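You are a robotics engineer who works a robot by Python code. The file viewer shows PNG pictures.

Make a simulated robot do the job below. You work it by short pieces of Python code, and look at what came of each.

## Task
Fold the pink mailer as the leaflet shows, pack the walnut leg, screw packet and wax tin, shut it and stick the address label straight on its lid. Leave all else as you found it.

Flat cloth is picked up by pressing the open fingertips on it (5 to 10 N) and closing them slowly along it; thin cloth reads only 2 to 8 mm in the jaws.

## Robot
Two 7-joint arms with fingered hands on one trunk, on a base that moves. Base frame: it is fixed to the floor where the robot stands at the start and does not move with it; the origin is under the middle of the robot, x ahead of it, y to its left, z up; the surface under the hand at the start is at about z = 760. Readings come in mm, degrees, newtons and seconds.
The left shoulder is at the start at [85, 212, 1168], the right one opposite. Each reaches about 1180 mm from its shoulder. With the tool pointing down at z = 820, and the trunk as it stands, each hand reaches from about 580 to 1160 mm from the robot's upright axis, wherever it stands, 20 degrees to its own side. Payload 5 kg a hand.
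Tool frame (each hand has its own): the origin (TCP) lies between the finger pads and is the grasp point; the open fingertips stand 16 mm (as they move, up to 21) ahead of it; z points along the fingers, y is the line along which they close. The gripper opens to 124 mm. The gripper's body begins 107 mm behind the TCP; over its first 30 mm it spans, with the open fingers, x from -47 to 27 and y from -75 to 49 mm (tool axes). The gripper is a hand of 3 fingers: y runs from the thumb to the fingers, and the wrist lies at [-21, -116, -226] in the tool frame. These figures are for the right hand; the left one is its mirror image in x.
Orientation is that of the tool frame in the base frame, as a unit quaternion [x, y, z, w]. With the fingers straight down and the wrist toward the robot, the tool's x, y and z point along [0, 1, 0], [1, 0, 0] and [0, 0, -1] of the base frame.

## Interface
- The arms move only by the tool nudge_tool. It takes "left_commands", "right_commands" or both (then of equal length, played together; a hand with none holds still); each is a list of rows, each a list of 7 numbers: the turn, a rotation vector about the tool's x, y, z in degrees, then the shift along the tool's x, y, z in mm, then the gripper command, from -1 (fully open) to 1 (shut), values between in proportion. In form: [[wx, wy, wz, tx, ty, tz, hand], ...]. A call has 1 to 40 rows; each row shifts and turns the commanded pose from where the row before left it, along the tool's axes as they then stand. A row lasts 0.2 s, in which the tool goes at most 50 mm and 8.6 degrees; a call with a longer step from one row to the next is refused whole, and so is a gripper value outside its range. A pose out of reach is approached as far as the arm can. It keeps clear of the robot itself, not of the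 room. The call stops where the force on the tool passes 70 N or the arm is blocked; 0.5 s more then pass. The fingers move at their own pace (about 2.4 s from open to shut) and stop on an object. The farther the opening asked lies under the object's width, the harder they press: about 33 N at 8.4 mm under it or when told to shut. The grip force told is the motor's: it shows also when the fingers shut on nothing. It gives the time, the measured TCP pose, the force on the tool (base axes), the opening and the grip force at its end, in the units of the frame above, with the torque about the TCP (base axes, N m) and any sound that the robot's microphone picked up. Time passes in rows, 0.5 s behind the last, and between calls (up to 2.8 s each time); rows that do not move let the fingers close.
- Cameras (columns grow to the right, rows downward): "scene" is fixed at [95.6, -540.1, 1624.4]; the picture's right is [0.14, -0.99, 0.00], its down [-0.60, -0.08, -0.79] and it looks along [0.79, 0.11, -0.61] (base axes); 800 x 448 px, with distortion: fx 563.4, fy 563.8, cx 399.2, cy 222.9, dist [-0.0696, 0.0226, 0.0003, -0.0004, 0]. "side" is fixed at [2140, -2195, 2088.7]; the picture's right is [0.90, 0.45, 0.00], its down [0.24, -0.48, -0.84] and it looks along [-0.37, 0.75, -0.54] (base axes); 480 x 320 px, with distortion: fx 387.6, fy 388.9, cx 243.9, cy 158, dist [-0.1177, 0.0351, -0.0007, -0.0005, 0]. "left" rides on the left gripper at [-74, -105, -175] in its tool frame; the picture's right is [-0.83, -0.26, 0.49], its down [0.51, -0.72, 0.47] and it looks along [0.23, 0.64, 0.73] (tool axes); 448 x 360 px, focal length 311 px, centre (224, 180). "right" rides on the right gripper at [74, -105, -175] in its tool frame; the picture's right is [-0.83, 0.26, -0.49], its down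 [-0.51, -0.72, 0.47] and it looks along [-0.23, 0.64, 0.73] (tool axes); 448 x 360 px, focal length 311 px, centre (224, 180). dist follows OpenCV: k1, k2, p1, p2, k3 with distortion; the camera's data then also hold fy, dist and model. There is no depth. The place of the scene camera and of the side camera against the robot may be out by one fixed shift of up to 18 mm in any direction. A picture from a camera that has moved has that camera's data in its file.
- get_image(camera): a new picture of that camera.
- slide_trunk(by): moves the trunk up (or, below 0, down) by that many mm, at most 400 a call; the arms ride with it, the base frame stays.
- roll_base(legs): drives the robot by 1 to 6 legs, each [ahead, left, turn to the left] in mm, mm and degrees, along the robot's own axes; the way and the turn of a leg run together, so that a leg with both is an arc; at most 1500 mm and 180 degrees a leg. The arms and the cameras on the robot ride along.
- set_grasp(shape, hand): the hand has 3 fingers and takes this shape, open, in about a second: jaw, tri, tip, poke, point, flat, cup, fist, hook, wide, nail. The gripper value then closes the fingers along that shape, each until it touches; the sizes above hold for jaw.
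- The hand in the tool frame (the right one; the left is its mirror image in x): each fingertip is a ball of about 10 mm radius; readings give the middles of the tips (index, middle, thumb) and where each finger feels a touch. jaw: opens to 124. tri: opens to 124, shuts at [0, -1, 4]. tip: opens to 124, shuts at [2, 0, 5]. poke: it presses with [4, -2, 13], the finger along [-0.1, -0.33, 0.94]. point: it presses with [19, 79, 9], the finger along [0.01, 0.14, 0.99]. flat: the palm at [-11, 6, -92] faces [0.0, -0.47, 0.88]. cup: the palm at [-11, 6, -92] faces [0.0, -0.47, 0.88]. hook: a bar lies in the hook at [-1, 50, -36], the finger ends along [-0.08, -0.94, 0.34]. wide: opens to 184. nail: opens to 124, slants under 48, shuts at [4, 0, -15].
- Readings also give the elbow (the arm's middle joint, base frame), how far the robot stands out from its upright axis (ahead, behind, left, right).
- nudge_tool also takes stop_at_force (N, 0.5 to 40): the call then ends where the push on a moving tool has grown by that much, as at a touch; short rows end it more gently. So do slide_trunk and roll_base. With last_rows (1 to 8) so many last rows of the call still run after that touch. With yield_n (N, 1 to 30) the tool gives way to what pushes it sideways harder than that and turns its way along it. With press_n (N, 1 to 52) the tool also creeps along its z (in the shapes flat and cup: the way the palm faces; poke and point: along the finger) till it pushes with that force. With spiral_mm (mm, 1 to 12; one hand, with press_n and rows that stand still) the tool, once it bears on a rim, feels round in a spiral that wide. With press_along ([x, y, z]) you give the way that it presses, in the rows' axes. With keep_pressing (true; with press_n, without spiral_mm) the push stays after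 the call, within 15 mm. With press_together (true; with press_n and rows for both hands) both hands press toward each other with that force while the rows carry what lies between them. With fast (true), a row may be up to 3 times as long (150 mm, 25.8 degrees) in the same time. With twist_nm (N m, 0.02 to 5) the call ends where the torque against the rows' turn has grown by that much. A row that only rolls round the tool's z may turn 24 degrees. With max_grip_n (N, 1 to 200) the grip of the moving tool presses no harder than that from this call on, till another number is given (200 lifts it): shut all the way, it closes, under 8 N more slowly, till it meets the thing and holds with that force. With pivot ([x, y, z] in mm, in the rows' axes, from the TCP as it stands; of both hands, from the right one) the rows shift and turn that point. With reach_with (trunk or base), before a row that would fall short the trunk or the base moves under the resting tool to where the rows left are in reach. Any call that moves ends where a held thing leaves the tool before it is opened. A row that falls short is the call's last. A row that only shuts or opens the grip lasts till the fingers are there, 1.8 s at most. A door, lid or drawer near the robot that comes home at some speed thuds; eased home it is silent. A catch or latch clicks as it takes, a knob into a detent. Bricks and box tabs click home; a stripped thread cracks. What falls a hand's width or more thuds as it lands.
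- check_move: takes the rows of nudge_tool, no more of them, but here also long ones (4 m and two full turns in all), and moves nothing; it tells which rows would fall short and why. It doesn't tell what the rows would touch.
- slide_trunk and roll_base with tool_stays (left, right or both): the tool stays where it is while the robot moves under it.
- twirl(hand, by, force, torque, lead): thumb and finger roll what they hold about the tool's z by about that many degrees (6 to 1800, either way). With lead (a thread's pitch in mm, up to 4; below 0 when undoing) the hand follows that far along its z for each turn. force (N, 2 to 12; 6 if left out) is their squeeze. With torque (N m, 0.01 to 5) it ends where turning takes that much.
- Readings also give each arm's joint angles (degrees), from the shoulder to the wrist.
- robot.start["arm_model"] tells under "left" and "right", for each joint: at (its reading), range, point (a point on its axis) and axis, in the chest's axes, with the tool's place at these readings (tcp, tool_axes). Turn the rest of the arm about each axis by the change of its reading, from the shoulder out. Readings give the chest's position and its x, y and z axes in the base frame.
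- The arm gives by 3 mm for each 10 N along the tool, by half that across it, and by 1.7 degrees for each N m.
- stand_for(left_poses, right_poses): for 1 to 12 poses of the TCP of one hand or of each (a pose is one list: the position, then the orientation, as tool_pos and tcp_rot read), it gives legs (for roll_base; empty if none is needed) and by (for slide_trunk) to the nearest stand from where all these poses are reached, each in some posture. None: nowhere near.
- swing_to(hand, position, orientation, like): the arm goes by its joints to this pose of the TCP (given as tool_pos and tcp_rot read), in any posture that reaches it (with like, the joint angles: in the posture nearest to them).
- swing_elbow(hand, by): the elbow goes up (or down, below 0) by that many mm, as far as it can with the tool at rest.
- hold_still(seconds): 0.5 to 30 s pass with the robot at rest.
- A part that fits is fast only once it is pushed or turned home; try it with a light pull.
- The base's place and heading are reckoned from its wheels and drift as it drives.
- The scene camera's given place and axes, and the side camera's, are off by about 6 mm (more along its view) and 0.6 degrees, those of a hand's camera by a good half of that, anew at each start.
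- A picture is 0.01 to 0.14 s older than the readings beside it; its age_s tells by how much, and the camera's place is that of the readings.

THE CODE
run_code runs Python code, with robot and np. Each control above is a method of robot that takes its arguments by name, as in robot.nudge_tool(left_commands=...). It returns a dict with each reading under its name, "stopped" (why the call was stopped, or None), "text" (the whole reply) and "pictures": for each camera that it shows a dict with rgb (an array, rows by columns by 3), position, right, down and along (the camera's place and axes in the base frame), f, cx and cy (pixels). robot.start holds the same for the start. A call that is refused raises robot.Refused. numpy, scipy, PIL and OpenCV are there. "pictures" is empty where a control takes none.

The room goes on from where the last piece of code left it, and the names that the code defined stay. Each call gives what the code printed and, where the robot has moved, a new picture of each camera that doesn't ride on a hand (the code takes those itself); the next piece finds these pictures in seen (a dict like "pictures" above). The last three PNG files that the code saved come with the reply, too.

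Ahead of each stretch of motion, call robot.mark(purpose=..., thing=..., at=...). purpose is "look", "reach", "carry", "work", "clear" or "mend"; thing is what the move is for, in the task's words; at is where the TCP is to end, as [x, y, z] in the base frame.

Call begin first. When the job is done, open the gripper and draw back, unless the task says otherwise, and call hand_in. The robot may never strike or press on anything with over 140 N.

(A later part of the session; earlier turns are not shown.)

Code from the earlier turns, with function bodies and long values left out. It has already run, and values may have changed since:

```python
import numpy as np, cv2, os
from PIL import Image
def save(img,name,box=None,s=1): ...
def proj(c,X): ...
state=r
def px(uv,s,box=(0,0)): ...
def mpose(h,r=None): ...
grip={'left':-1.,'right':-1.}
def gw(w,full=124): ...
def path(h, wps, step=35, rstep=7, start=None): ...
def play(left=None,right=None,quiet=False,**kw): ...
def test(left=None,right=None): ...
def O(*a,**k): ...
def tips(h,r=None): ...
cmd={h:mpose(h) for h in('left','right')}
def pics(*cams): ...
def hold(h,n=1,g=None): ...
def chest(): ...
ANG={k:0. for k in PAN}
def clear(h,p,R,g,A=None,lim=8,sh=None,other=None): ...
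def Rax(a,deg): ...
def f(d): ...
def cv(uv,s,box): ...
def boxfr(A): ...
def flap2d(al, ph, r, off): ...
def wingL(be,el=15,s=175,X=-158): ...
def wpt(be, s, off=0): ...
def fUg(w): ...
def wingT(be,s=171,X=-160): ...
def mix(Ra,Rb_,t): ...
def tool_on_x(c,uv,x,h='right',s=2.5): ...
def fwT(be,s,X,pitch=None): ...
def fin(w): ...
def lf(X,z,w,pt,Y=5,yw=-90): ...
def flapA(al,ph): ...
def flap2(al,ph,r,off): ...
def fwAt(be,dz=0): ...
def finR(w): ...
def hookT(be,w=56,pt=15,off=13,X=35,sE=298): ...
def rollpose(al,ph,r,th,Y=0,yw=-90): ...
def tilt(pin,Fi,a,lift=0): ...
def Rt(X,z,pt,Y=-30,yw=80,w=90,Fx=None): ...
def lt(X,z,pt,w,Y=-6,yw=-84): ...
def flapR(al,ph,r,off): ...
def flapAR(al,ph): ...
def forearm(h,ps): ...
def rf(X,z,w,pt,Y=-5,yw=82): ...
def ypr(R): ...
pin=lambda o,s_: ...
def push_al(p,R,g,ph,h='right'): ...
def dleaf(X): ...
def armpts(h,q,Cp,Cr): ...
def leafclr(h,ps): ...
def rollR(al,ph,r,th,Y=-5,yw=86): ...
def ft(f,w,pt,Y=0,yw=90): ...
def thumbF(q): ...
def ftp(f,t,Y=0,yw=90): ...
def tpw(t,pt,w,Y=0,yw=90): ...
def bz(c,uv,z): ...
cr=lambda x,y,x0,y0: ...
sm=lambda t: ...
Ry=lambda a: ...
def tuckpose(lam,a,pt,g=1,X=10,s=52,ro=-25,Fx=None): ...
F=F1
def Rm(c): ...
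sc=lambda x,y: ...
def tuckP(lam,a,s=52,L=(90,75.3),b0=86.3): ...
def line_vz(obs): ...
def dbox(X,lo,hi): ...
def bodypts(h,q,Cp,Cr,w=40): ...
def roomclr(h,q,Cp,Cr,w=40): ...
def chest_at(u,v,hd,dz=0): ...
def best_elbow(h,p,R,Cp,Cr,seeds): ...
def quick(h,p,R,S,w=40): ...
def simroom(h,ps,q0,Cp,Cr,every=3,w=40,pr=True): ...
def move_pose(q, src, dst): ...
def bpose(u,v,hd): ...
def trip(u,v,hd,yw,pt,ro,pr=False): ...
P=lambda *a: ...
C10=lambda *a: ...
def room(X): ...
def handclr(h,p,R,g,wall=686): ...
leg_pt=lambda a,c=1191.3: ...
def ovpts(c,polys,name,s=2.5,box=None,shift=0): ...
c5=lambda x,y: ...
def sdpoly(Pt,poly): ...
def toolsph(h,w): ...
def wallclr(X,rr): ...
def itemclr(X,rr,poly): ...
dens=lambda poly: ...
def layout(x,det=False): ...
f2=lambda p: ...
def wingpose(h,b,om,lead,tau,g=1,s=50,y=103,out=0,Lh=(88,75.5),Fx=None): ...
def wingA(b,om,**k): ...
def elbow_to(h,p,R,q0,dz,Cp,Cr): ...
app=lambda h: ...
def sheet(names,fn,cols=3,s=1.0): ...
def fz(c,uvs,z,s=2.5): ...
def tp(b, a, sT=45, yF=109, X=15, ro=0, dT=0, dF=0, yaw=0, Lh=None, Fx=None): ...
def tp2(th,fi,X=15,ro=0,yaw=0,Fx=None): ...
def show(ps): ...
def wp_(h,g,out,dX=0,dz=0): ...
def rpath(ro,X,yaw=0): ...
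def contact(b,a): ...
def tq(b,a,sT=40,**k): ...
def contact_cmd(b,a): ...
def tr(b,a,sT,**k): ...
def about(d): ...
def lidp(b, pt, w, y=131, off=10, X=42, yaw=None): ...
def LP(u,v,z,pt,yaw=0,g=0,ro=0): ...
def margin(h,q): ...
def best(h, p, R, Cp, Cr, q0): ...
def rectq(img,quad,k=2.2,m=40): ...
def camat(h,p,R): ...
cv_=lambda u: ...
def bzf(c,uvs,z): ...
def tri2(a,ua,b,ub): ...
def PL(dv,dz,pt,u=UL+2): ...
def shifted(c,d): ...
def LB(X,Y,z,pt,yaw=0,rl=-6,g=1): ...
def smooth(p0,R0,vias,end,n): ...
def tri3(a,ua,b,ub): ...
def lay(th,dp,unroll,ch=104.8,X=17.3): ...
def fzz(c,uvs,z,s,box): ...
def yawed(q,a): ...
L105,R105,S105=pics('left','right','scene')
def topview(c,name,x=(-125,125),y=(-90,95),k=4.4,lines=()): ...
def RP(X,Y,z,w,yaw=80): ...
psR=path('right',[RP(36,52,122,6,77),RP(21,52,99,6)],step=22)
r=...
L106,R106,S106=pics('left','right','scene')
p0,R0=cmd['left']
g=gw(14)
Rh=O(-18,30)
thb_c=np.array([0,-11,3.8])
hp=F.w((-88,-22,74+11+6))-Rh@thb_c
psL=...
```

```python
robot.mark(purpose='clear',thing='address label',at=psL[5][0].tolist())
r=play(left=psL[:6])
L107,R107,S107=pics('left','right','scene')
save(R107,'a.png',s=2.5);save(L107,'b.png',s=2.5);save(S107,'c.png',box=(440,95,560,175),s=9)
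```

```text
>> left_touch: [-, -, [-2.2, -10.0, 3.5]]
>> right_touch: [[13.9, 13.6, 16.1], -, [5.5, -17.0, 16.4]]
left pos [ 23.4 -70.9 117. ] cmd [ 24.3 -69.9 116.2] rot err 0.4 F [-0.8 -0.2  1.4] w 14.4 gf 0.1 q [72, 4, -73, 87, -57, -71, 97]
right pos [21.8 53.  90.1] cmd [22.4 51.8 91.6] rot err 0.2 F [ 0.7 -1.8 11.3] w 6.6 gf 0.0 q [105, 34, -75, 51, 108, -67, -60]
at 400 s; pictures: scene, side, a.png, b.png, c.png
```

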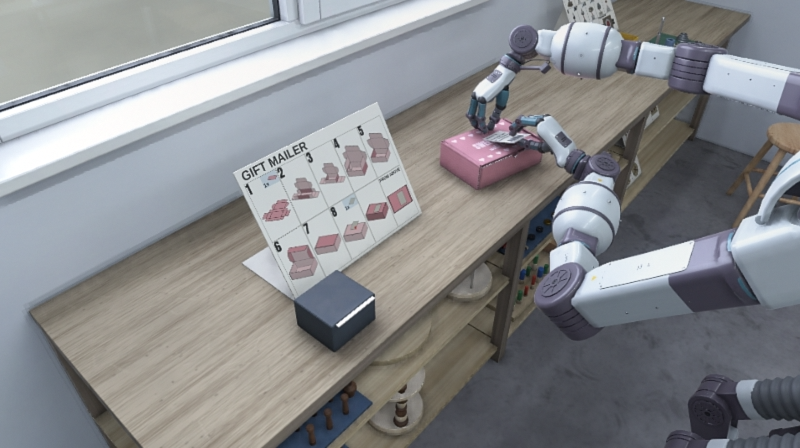

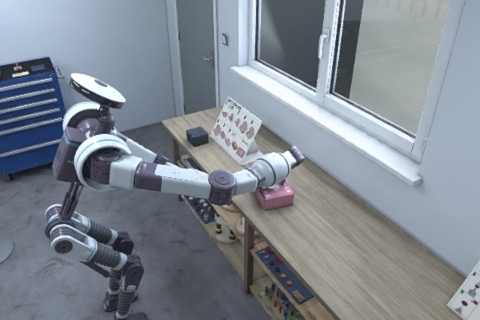

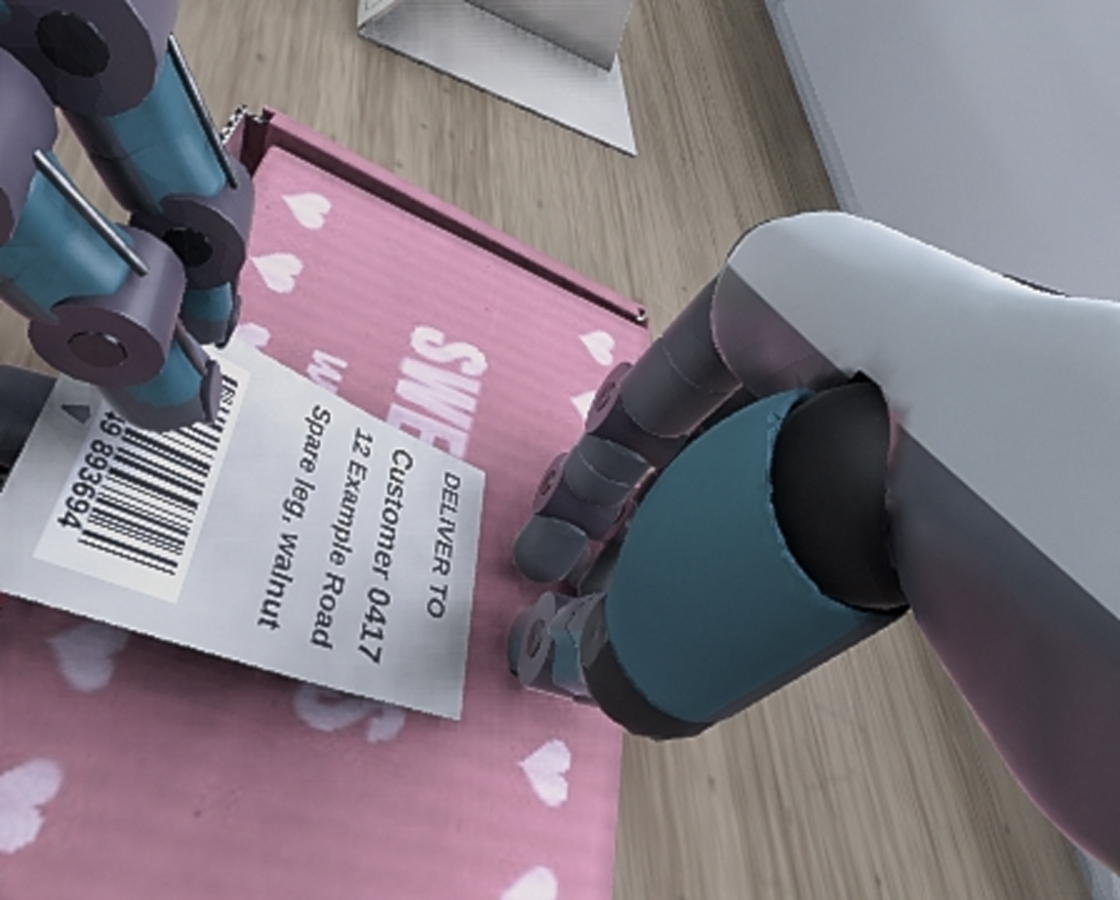

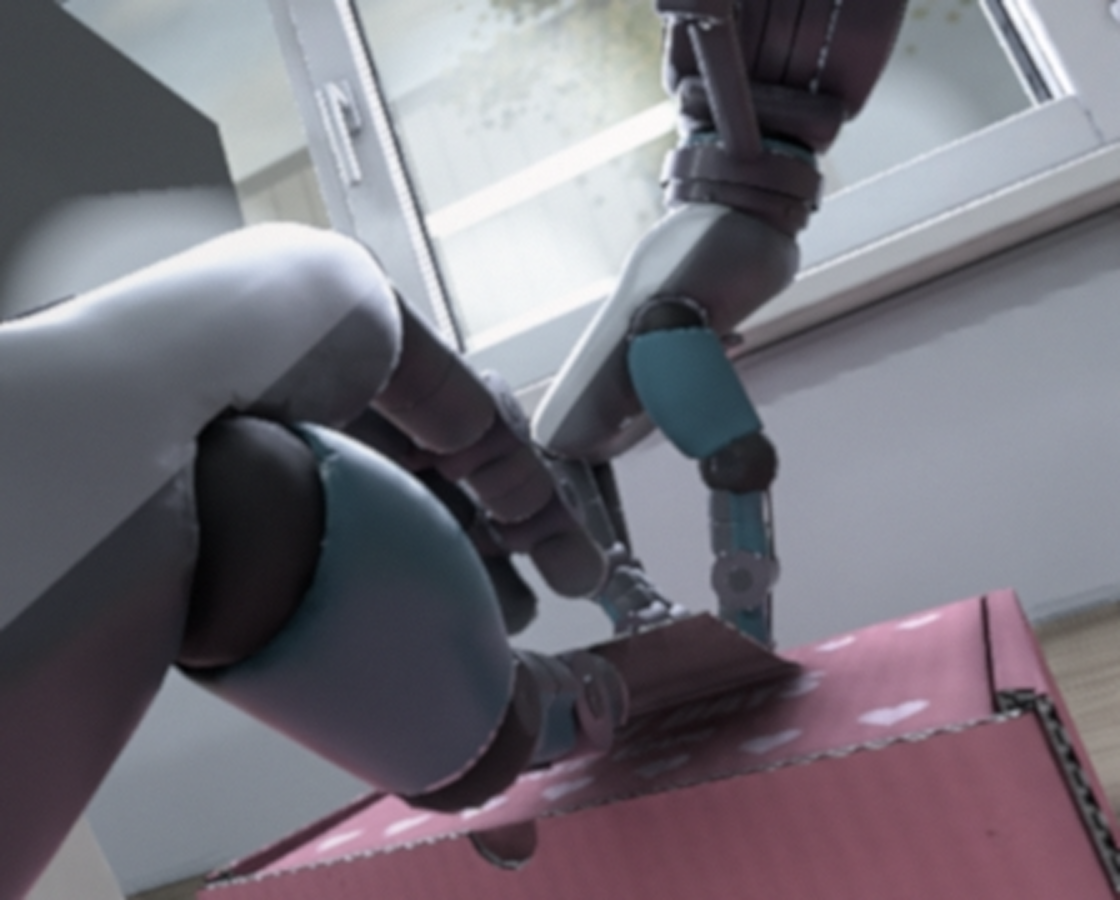

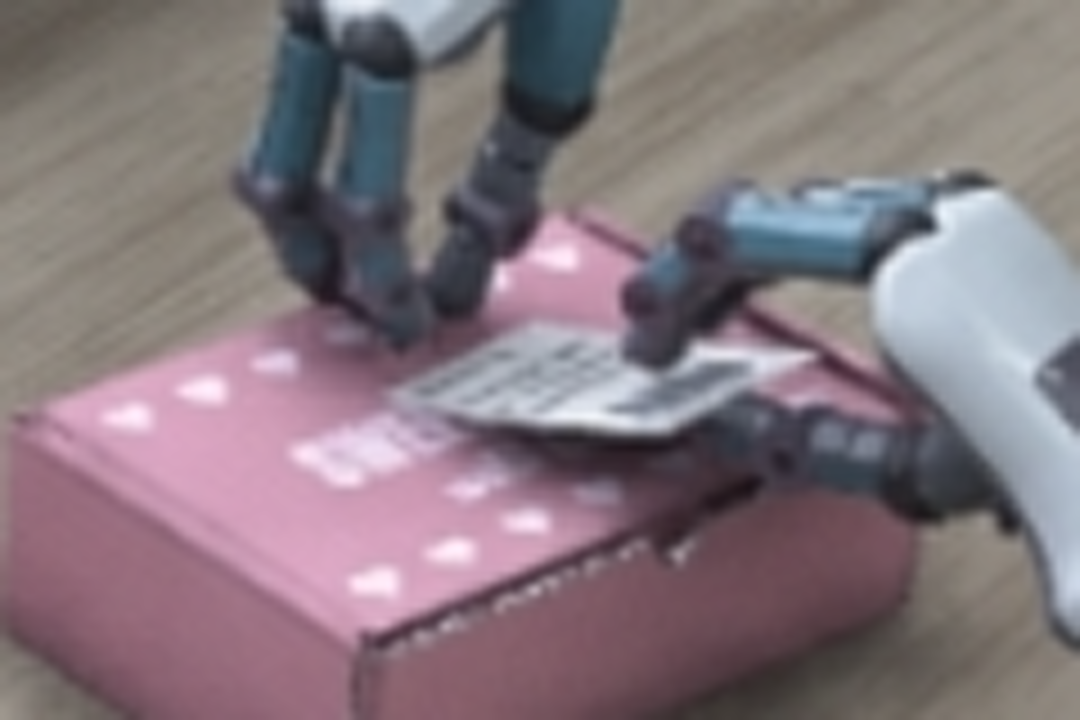

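```python
save(R107,'a.png',box=(0,120,215,310),s=5);save(L107,'b.png',box=(190,200,350,330),s=7);save(R106,'c.png',box=(60,150,250,320),s=6)
print(state['text'])
```

```text
time: 399.8
left_tool_pos: [1486.2, -700.3, 879.0]
left_tcp_rot: [0.228, 0.818, 0.475, 0.231]
left_ft_force: [-0.7, 0.5, 1.4]
left_ft_torque: [-0.01, 0.01, -0.01]
left_gripper_width: 14.4
left_grip_force: 0.1
left_shape: jaw
left_fingertips: [[-7.5, 15.9, 5.3], [15.3, 16.7, 5.7], [-0.4, -20.2, 3.7]]
left_touch: [-, -, [-2.2, -10.0, 3.5]]
left_joint angles: [72.3, 4.4, -73.1, 86.8, -57.1, -71.2, 96.7]
left_elbow: [886.7, -784.1, 853.2]
right_tool_pos: [1574.0, -612.9, 852.1]
right_tcp_rot: [-0.292, 0.956, -0.001, -0.001]
right_ft_force: [-0.8, -1.7, 11.3]
right_still pressing with: 10
right_ft_torque: [-0.19, 0.0, 0.01]
right_gripper_width: 6.6
right_grip_force: 0.0
right_shape: jaw
right_fingertips: [[7.8, 13.4, 5.3], [-14.9, 11.4, 3.6], [-0.1, -12.7, 2.7]]
right_touch: [[13.9, 13.6, 16.1], -, [5.5, -17.0, 16.4]]
right_joint angles: [105.4, 34.0, -75.2, 50.6, 108.2, -66.8, -60.5]
right_elbow: [1477.2, -1101.7, 1106.7]
left joints allow a turn about the tool's z of: [150.0, -120.0]
trunk travel left (down, up): [-397.0, 167.0]
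robot x, y, heading: [831.0, -1246.2, 55.3]
stands out: [989.0, 273.0, 292.0, 533.0]
chest position: [867.5, -1194.6, 1211.8]
chest axes: [[0.492, 0.7141, -0.498], [-0.8236, 0.5672, -0.0003], [0.2822, 0.4103, 0.8672]]
stops so far: 1
at 400 s; pictures: a.png, b.png, c.png
```

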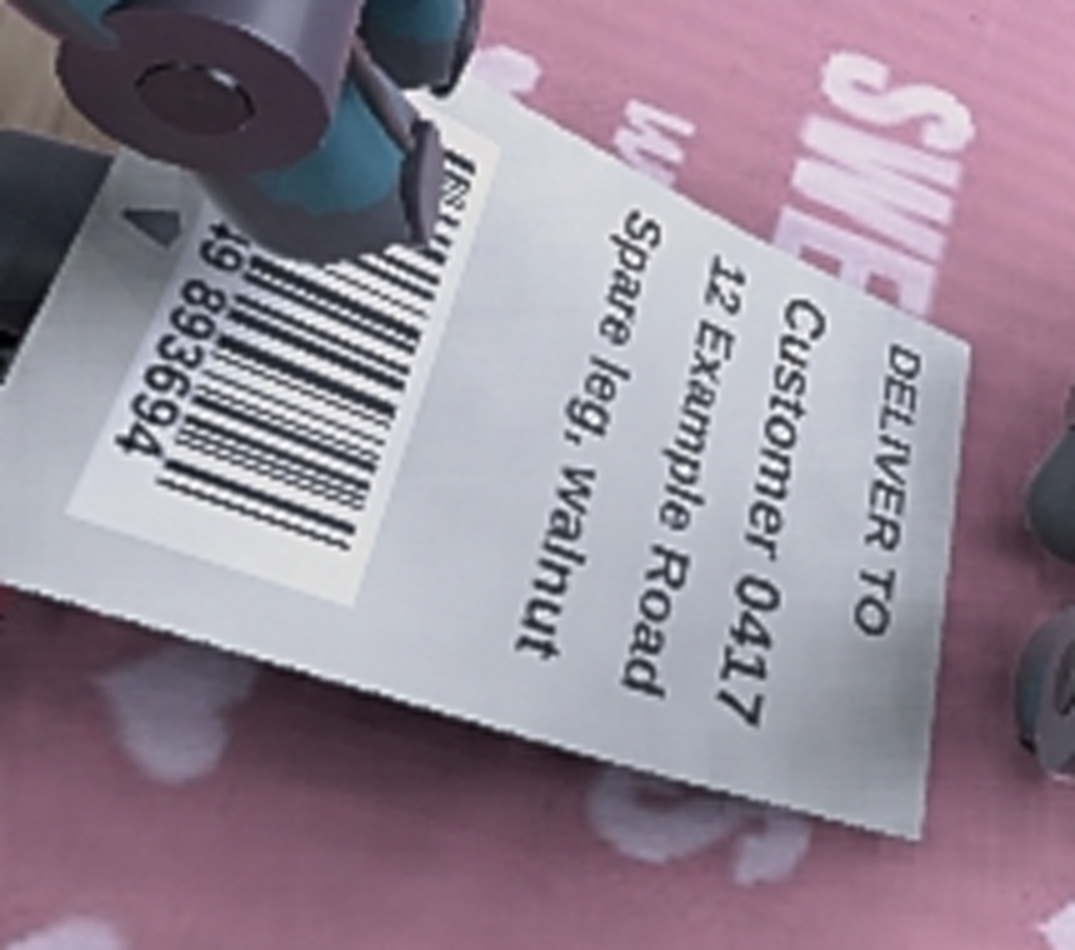

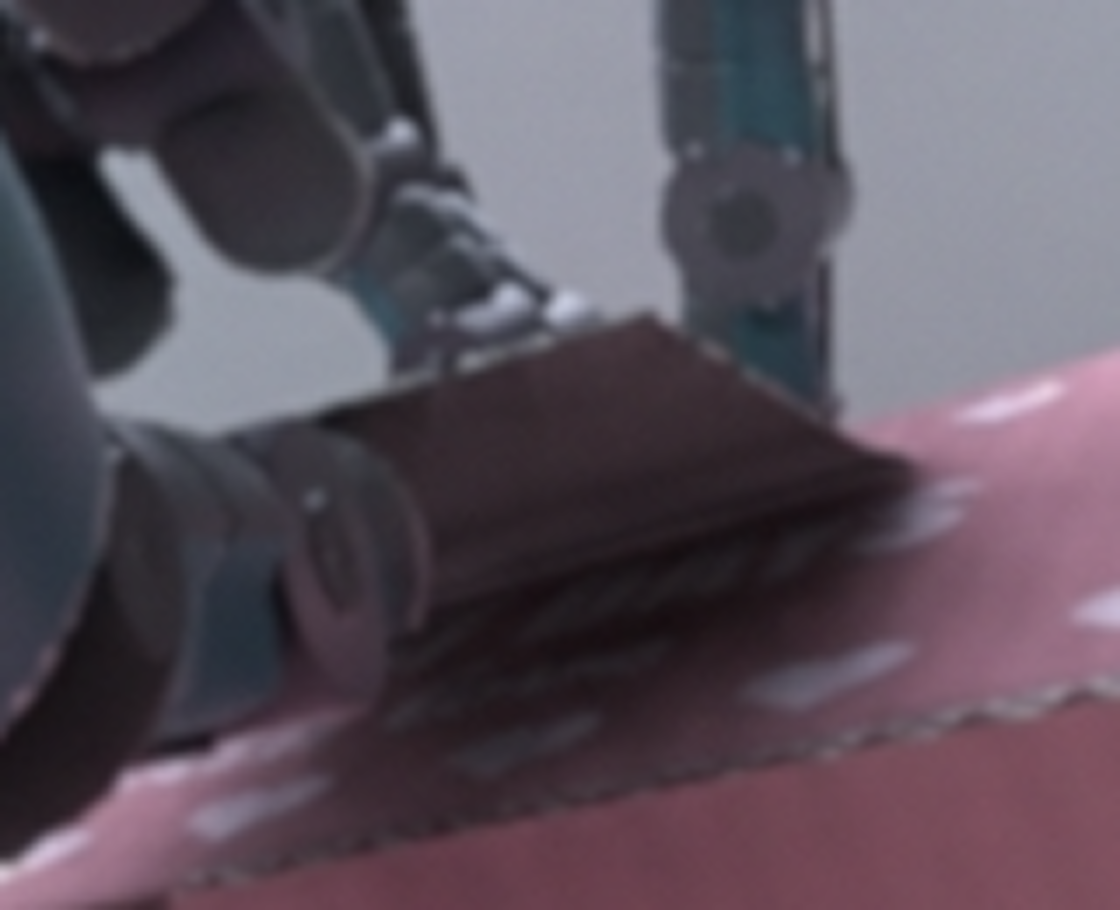

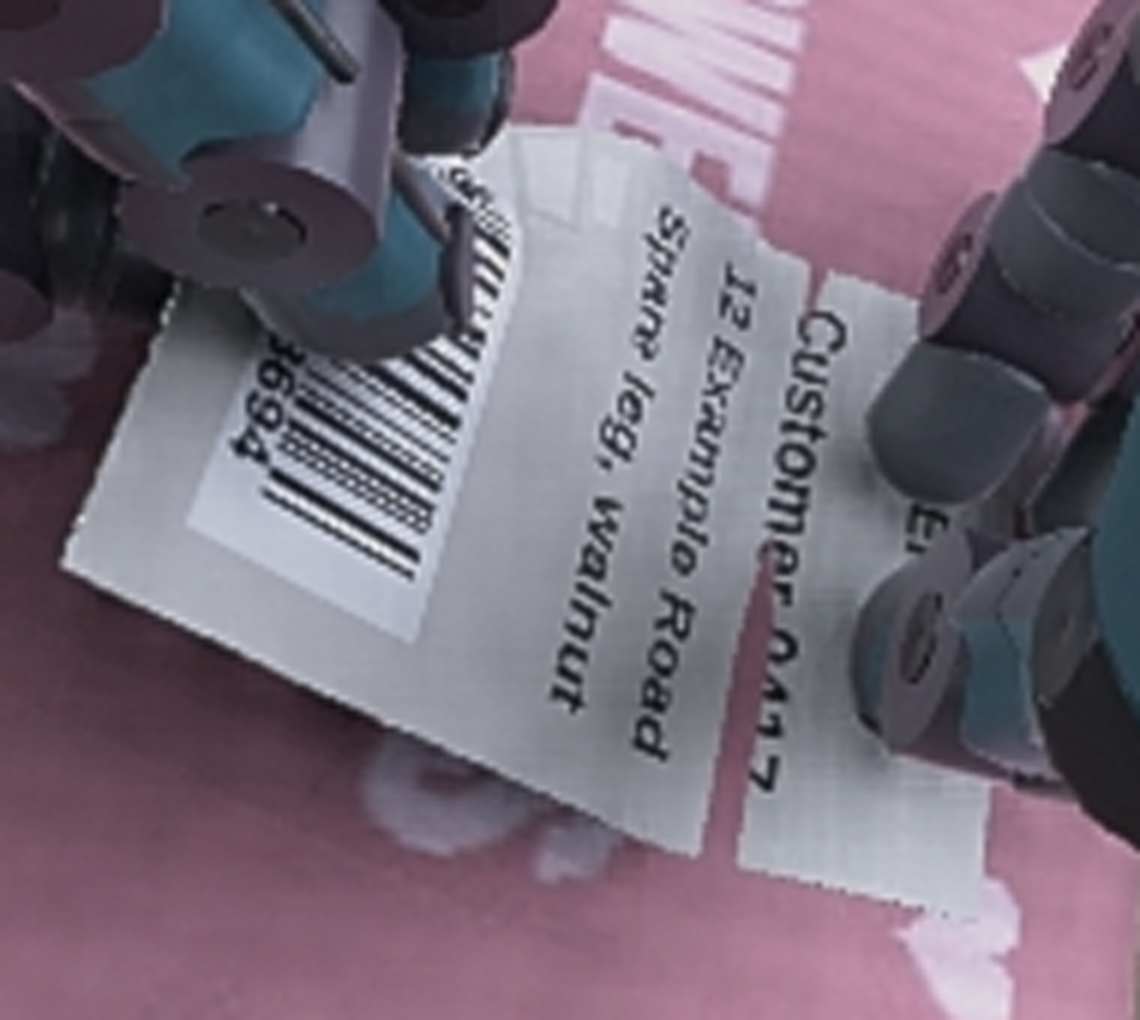

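```python
b5=(0,120,215,310)
print('far edge',fzz(R107,[(970,347),(922,840)],76.5,5,b5))
print('near right',tri3(L107,px((648,312),7,(190,200,350,330)),R107,px((-75,560),5,b5)))
print('hearts',fz(R107,[(597,347),(545,773),(306,210),(278,272)],75.5),'lid corner',fz(R107,[(270,146),(648,326)],75))
print('hearts before',fz(R106,[(601,349),(549,775)],75.5))
print(tips('left').round(1),tips('right').round(1))
topview(R107,'a.png',x=(-120,100),y=(-95,95),k=5,lines=[('x',-20),('x',56),('y',61),('y',0),('x',0)]);
```

```text
far edge [[-17.   24.1  76.5]
 [ 56.8  31.7  76.5]]
near right (array([ 65.7, -75.3, 107.3]), array([1.7, 0. ]), array([ 0.4, -2.4]))
hearts [[-91.4  57.8  75.5]
 [ 63.8  58.1  75.5]
 [-88.1 -54.8  75.5]
 [-58.  -54.1  75.5]] lid corner [[-108.8  -73.7   75. ]
 [-116.8   80.1   75. ]]
hearts before [[-91.7  60.1  75.5]
 [ 64.3  59.8  75.5]]
[[ 27.  -58.3 129.9]
 [  4.6 -61.2 126.7]
 [ 27.8 -76.   97.6]] [[ 7.3 47.6 84.8]
 [13.3 69.6 86.4]
 [34.4 50.8 87.4]]
at 400 s; pictures: a.png
```

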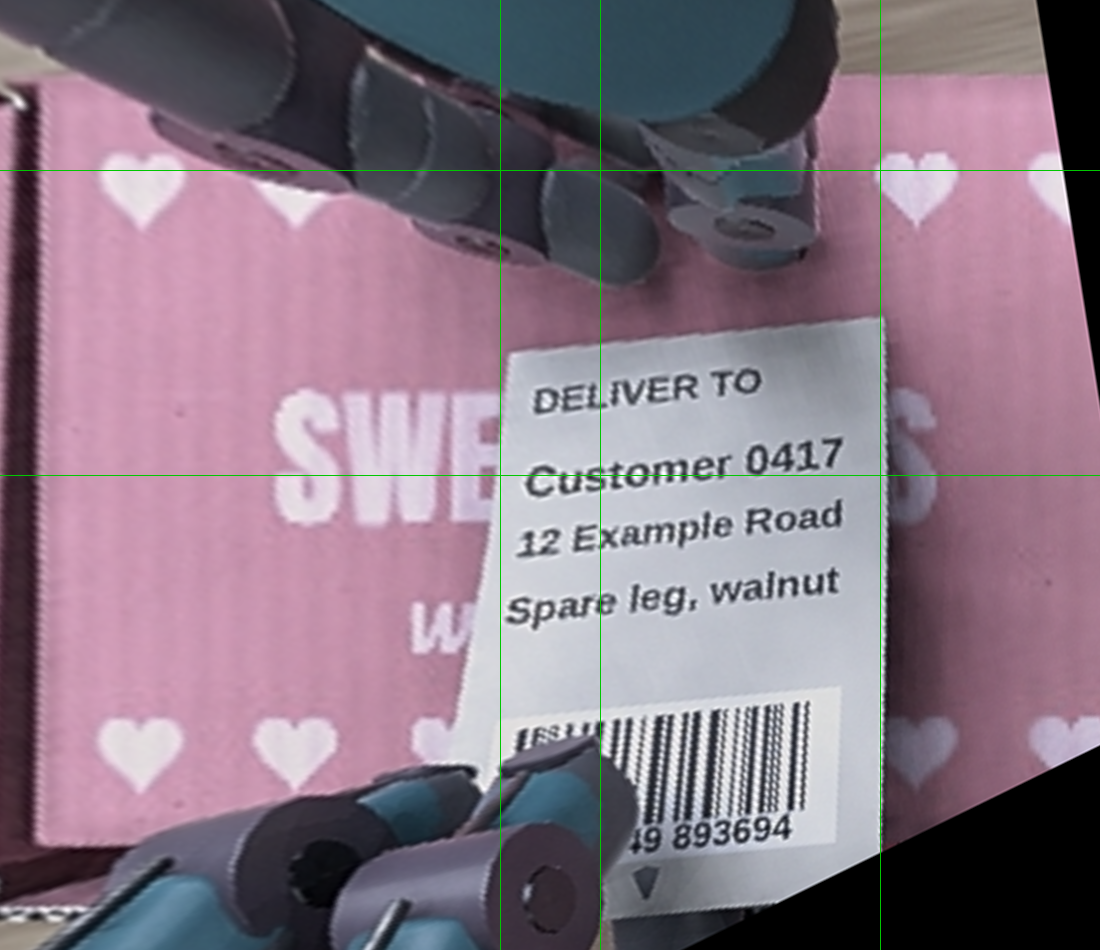

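```python
p0,R0=cmd['left'];g=grip['left'];Ec=F.w((19.9,27.9,76.5))
def mv(a,dY,dz,dX=0):
    Q=Rax((0,0,1),a);return (Ec+Q@(p0-Ec)+F.R@np.array([dX,dY,dz]),Q@R0,g)
psL=[mv(-1.8,0,0),mv(-3.7,1,-1),mv(-5.6,4,-2),mv(-5.6,11,-4),mv(-5.6,18,-6),mv(-5.6,25,-8),mv(-5.6,30.5,-9)]
pR,RR=cmd['right']
psR=[(pR+np.array([0,0,dz]),RR,grip['right']) for dz in(4,10,14)]
print([clear('left',p,R,g_,ANG,8) for p,R,g_ in psL[-2:]])
robot.mark(purpose='mend',thing='address label',at=psL[-1][0].tolist())
r=play(left=psL,right=psR)
L108,R108,S108=pics('left','right','scene')
print(tips('left').round(1))
topview(R108,'a.png',x=(-120,100),y=(-95,95),k=5,lines=[('x',-18),('x',58),('y',60),('y',80)]);save(L108,'b.png',box=(190,200,350,330),s=7);save(S108,'c.png',box=(440,95,560,175),s=9)
```

```text
[{'thumb/lid': 8}, {'thumb/lid': 7}]
>> left_touch: [-, -, [-1.7, -10.9, 2.3]]
left pos [ 14.6 -39.4 106.6] cmd [ 14.7 -39.3 107.2] rot err 0.2 F [-0.5 -0.2 -0.7] w 16.9 gf 0.1 q [74, 6, -73, 84, -56, -64, 101]
right pos [23.1 52.6 97.8] cmd [ 22.4  51.8 105.6] rot err 0.1 F [-0.2 -0.5 -0.4] w 6.7 gf 0.0 q [106, 34, -75, 51, 108, -67, -60]
[[ 19.3 -27.1 119.5]
 [ -3.3 -27.9 116.3]
 [ 18.1 -45.5  86.3]]
at 403 s; pictures: scene, side, a.png, b.png, c.png
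```

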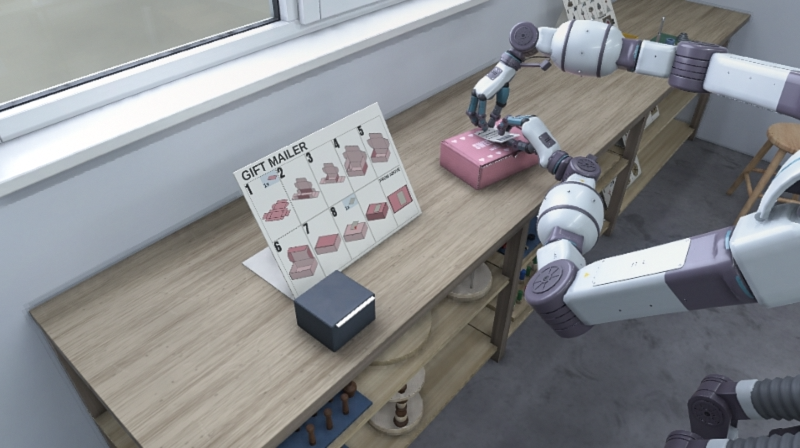

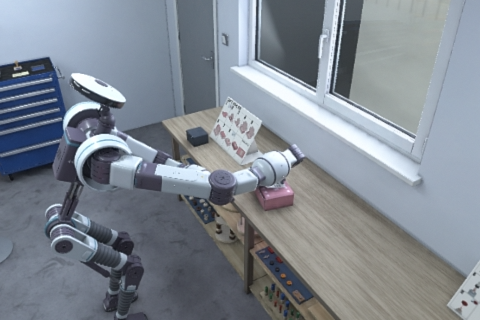

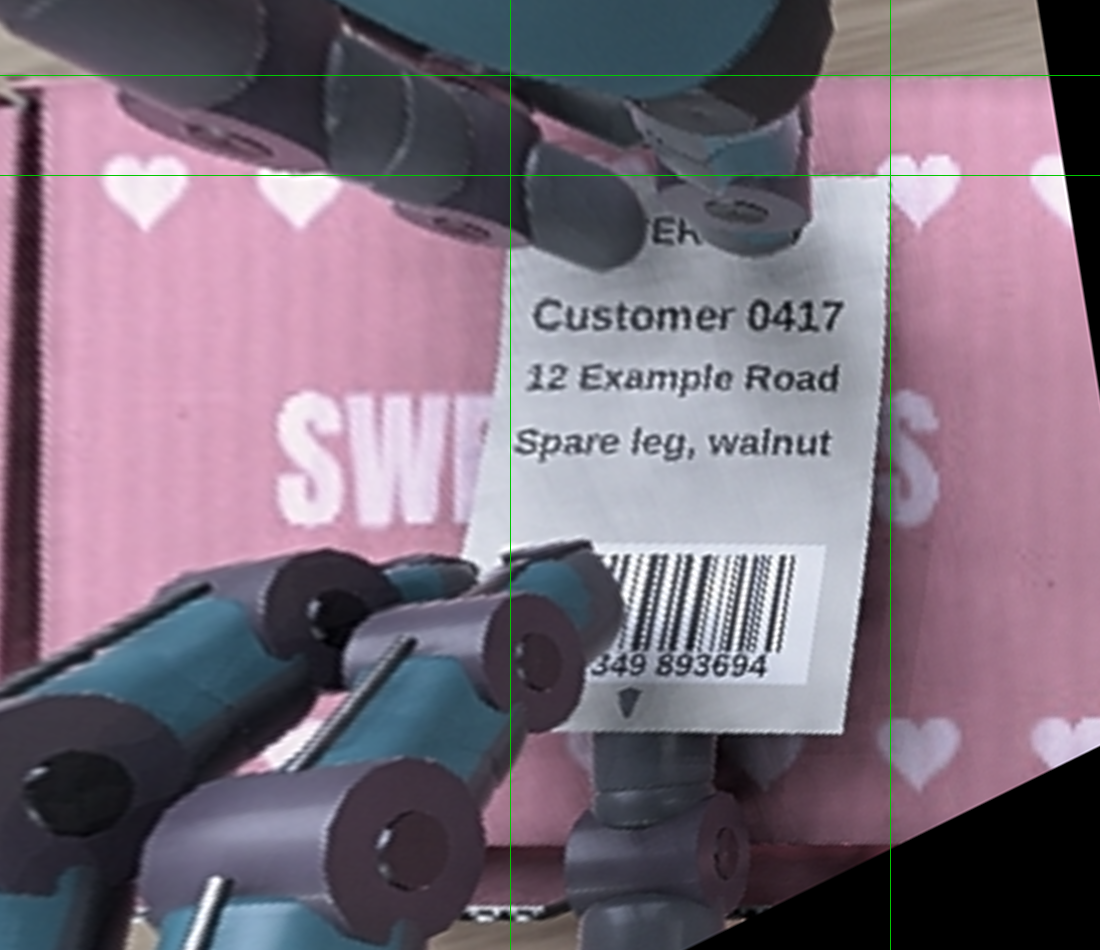

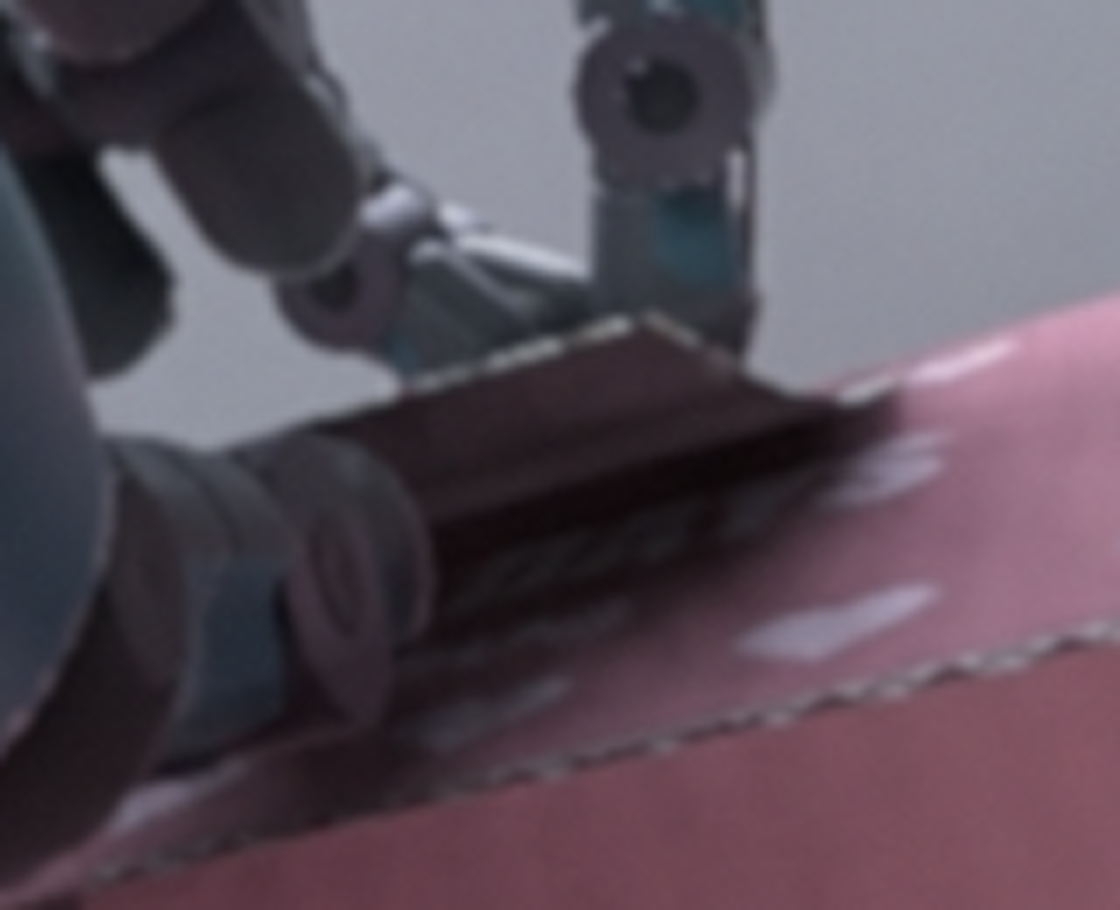

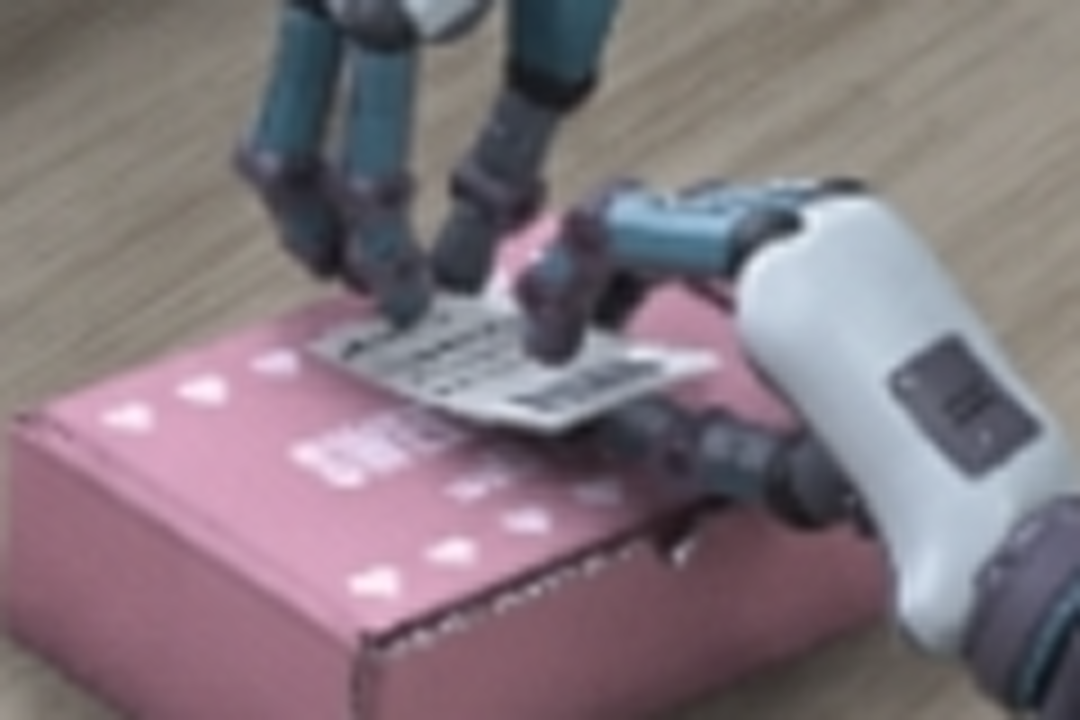

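```python
cmd['right']=mpose('right')
psR=path('right',[RP(21,32,106,16,82),RP(21,15,103,16,82),RP(21,15,95,16,82)],step=12)
print([clear('right',p,R,g,ANG,1,other=('left',*cmd['left'],grip['left'])) for p,R,g in psR+[RP(21,15,90,16,82)]])
robot.mark(purpose='work',thing='address label',at=F.w((21,56,90)).tolist())
r=play(right=psR,max_grip_n=12)
if not r.get('stopped'):
    p,R=cmd['right'];g=grip['right']
    ps=[(p,R,g)]*4+[(p+F.R@np.array([0,5.*k,0]),R,g) for k in range(1,9)]
    r=play(right=ps,press_n=15,keep_pressing=True)
print(tips('right').round(1))
L109,R109,S109=pics('left','right','scene')
topview(R109,'a.png',x=(-120,100),y=(-95,95),k=5,lines=[('x',-18),('x',58),('y',60),('y',80)]);save(L109,'b.png',box=(190,200,350,330),s=7);save(R109,'c.png',box=(40,130,270,320),s=5)
```

```text
[{}, {}, {}, {}, {}, {'index/lid': 0, 'middle/lid': 0, 'thumb/lid': 0}]
>> left_touch: [-, -, [-0.5, -10.4, 3.8]]
left pos [ 14.7 -39.4 106.6] cmd [ 14.7 -39.3 107.2] rot err 0.2 F [-0.4  0.1 -0.2] w 15.6 gf 0.0 q [74, 6, -73, 84, -56, -64, 101]
right pos [19.9 14.7 97.2] cmd [21. 15. 95.] rot err 0.2 F [-0.3 -0.4 -0.4] w 15.9 gf 0.0 q [105, 39, -76, 61, 108, -65, -57]
>> right_touch: [[14.1, 18.9, 15.1], [-19.1, 13.7, 16.9], [4.5, -23.1, 16.5]]
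left pos [ 14.5 -40.9 108.4] cmd [ 14.7 -39.3 107.2] rot err 0.1 F [-0.6  0.3 -0.9] w 15.7 gf 0.0 q [74, 6, -73, 84, -56, -63, 101]
right pos [18.4 53.6 92. ] cmd [18.4 53.6 92. ] rot err 0.0 F [ 0.5 -5.5 14.9] w 15.2 gf 0.1 q [105, 32, -74, 48, 108, -69, -63]
[[-0.6 47.6 87. ]
 [ 2.9 71.9 87. ]
 [36.9 51.3 88.1]]
at 407 s; pictures: scene, side, a.png, b.png, c.png
```

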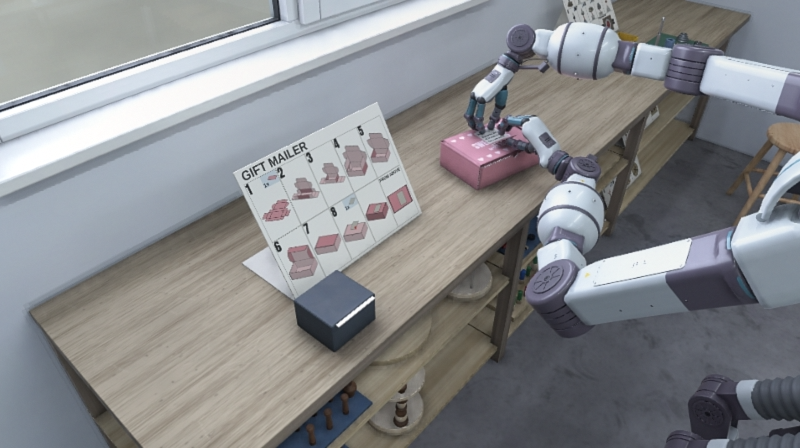

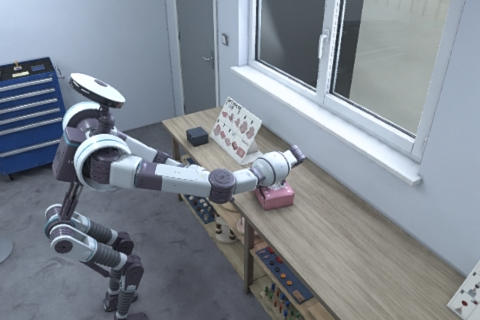

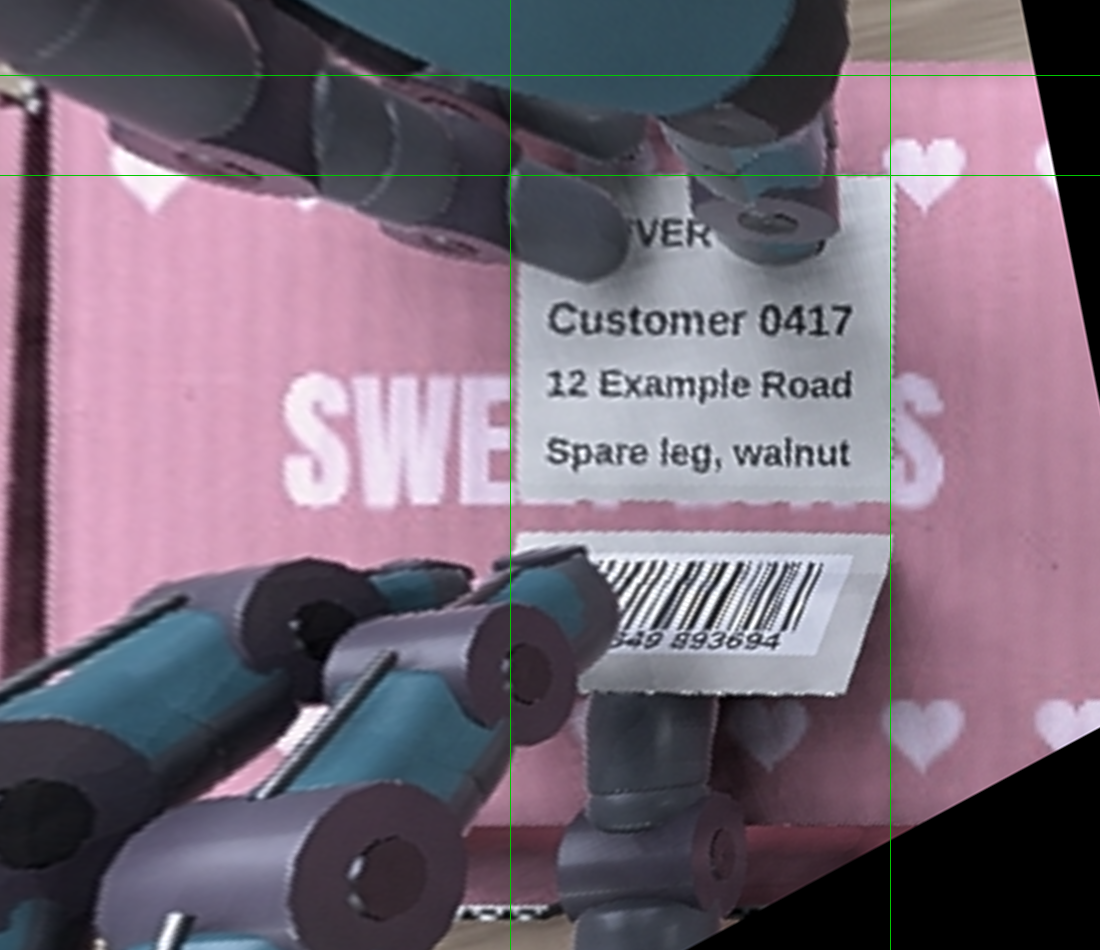

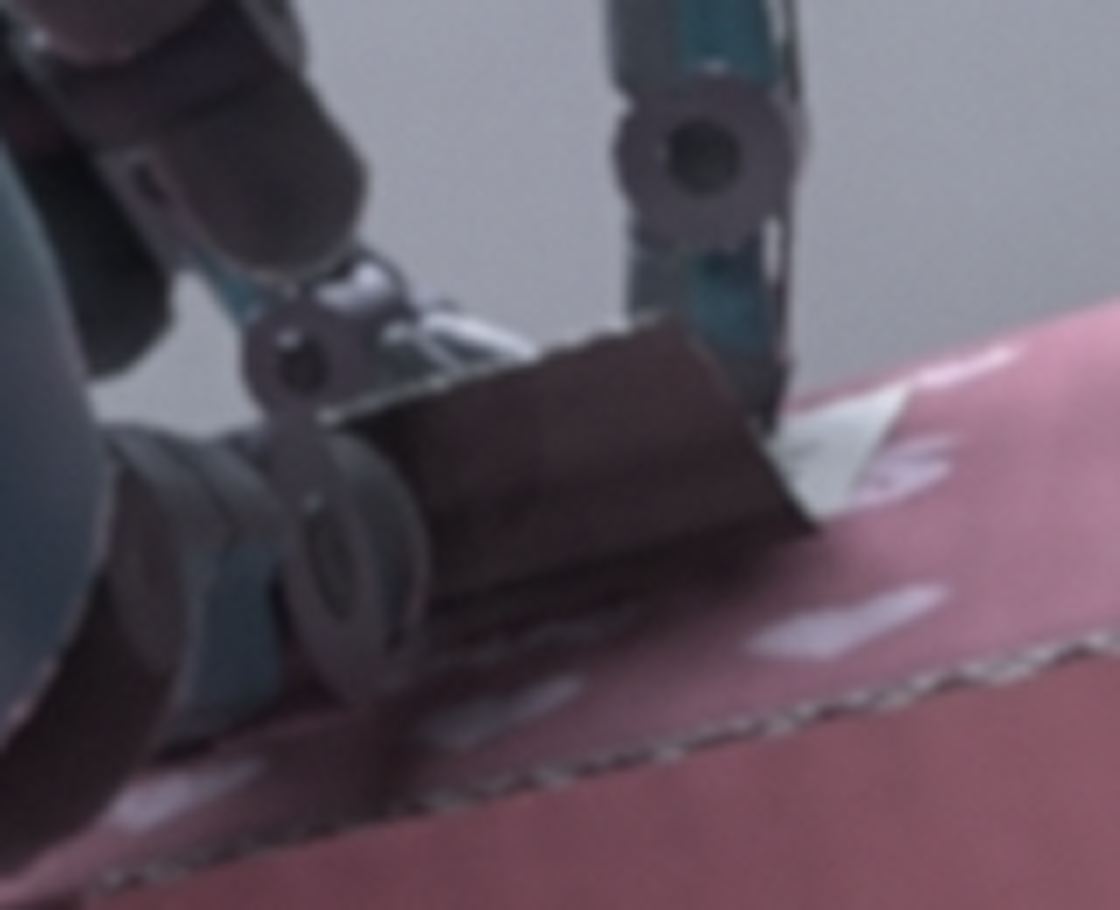

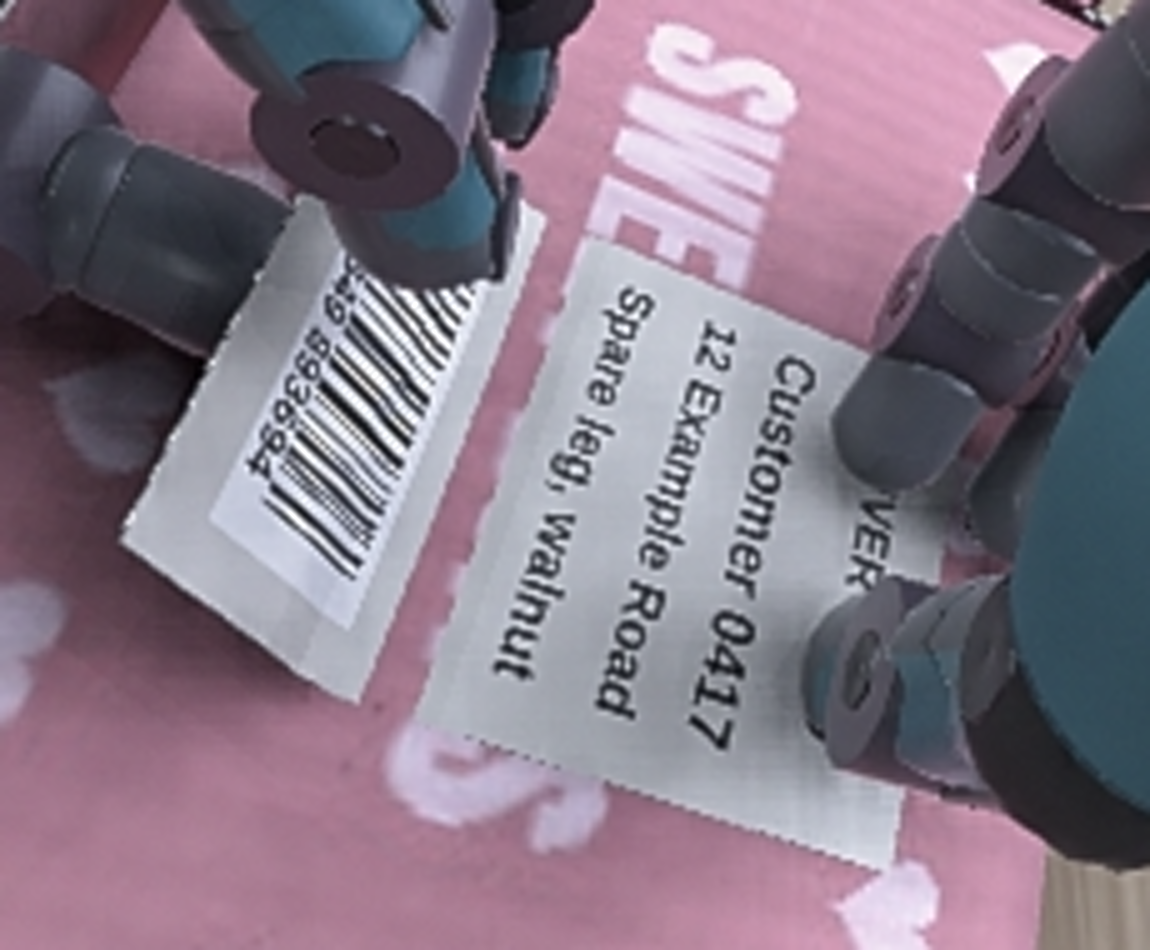

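```python
p0,R0=cmd['left'];g=grip['left']
psL=[(p0+F.R@np.array([0,-d,dz]),R0,g) for d,dz in((5,0),(11,0.5),(18,2),(26,5))]
robot.mark(purpose='clear',thing='address label',at=psL[-1][0].tolist())
r=play(left=psL)
L110,R110,S110=pics('left','right','scene')
topview(R110,'a.png',x=(-120,100),y=(-95,95),k=5,lines=[('x',-18),('x',58),('y',60),('y',80)]);save(L110,'b.png',box=(190,200,350,330),s=7);save(S110,'c.png',box=(440,95,560,175),s=9)
```

```text
>> right_touch: [[13.9, 18.9, 15.8], [-17.4, 14.0, 15.7], [4.7, -23.3, 15.6]]
left pos [ 15.4 -65.2 113.1] cmd [ 14.7 -65.3 112.2] rot err 0.1 F [ 0.4 -0.6  0.5] w 12.4 gf 0.0 q [73, 8, -73, 88, -56, -65, 99]
right pos [18.  54.6 90.7] cmd [18.4 53.6 92. ] rot err 0.3 F [-1.4 -2.4 14.6] w 17.0 gf 0.0 q [105, 32, -74, 48, 108, -69, -63]
at 409 s; pictures: scene, side, a.png, b.png, c.png
```

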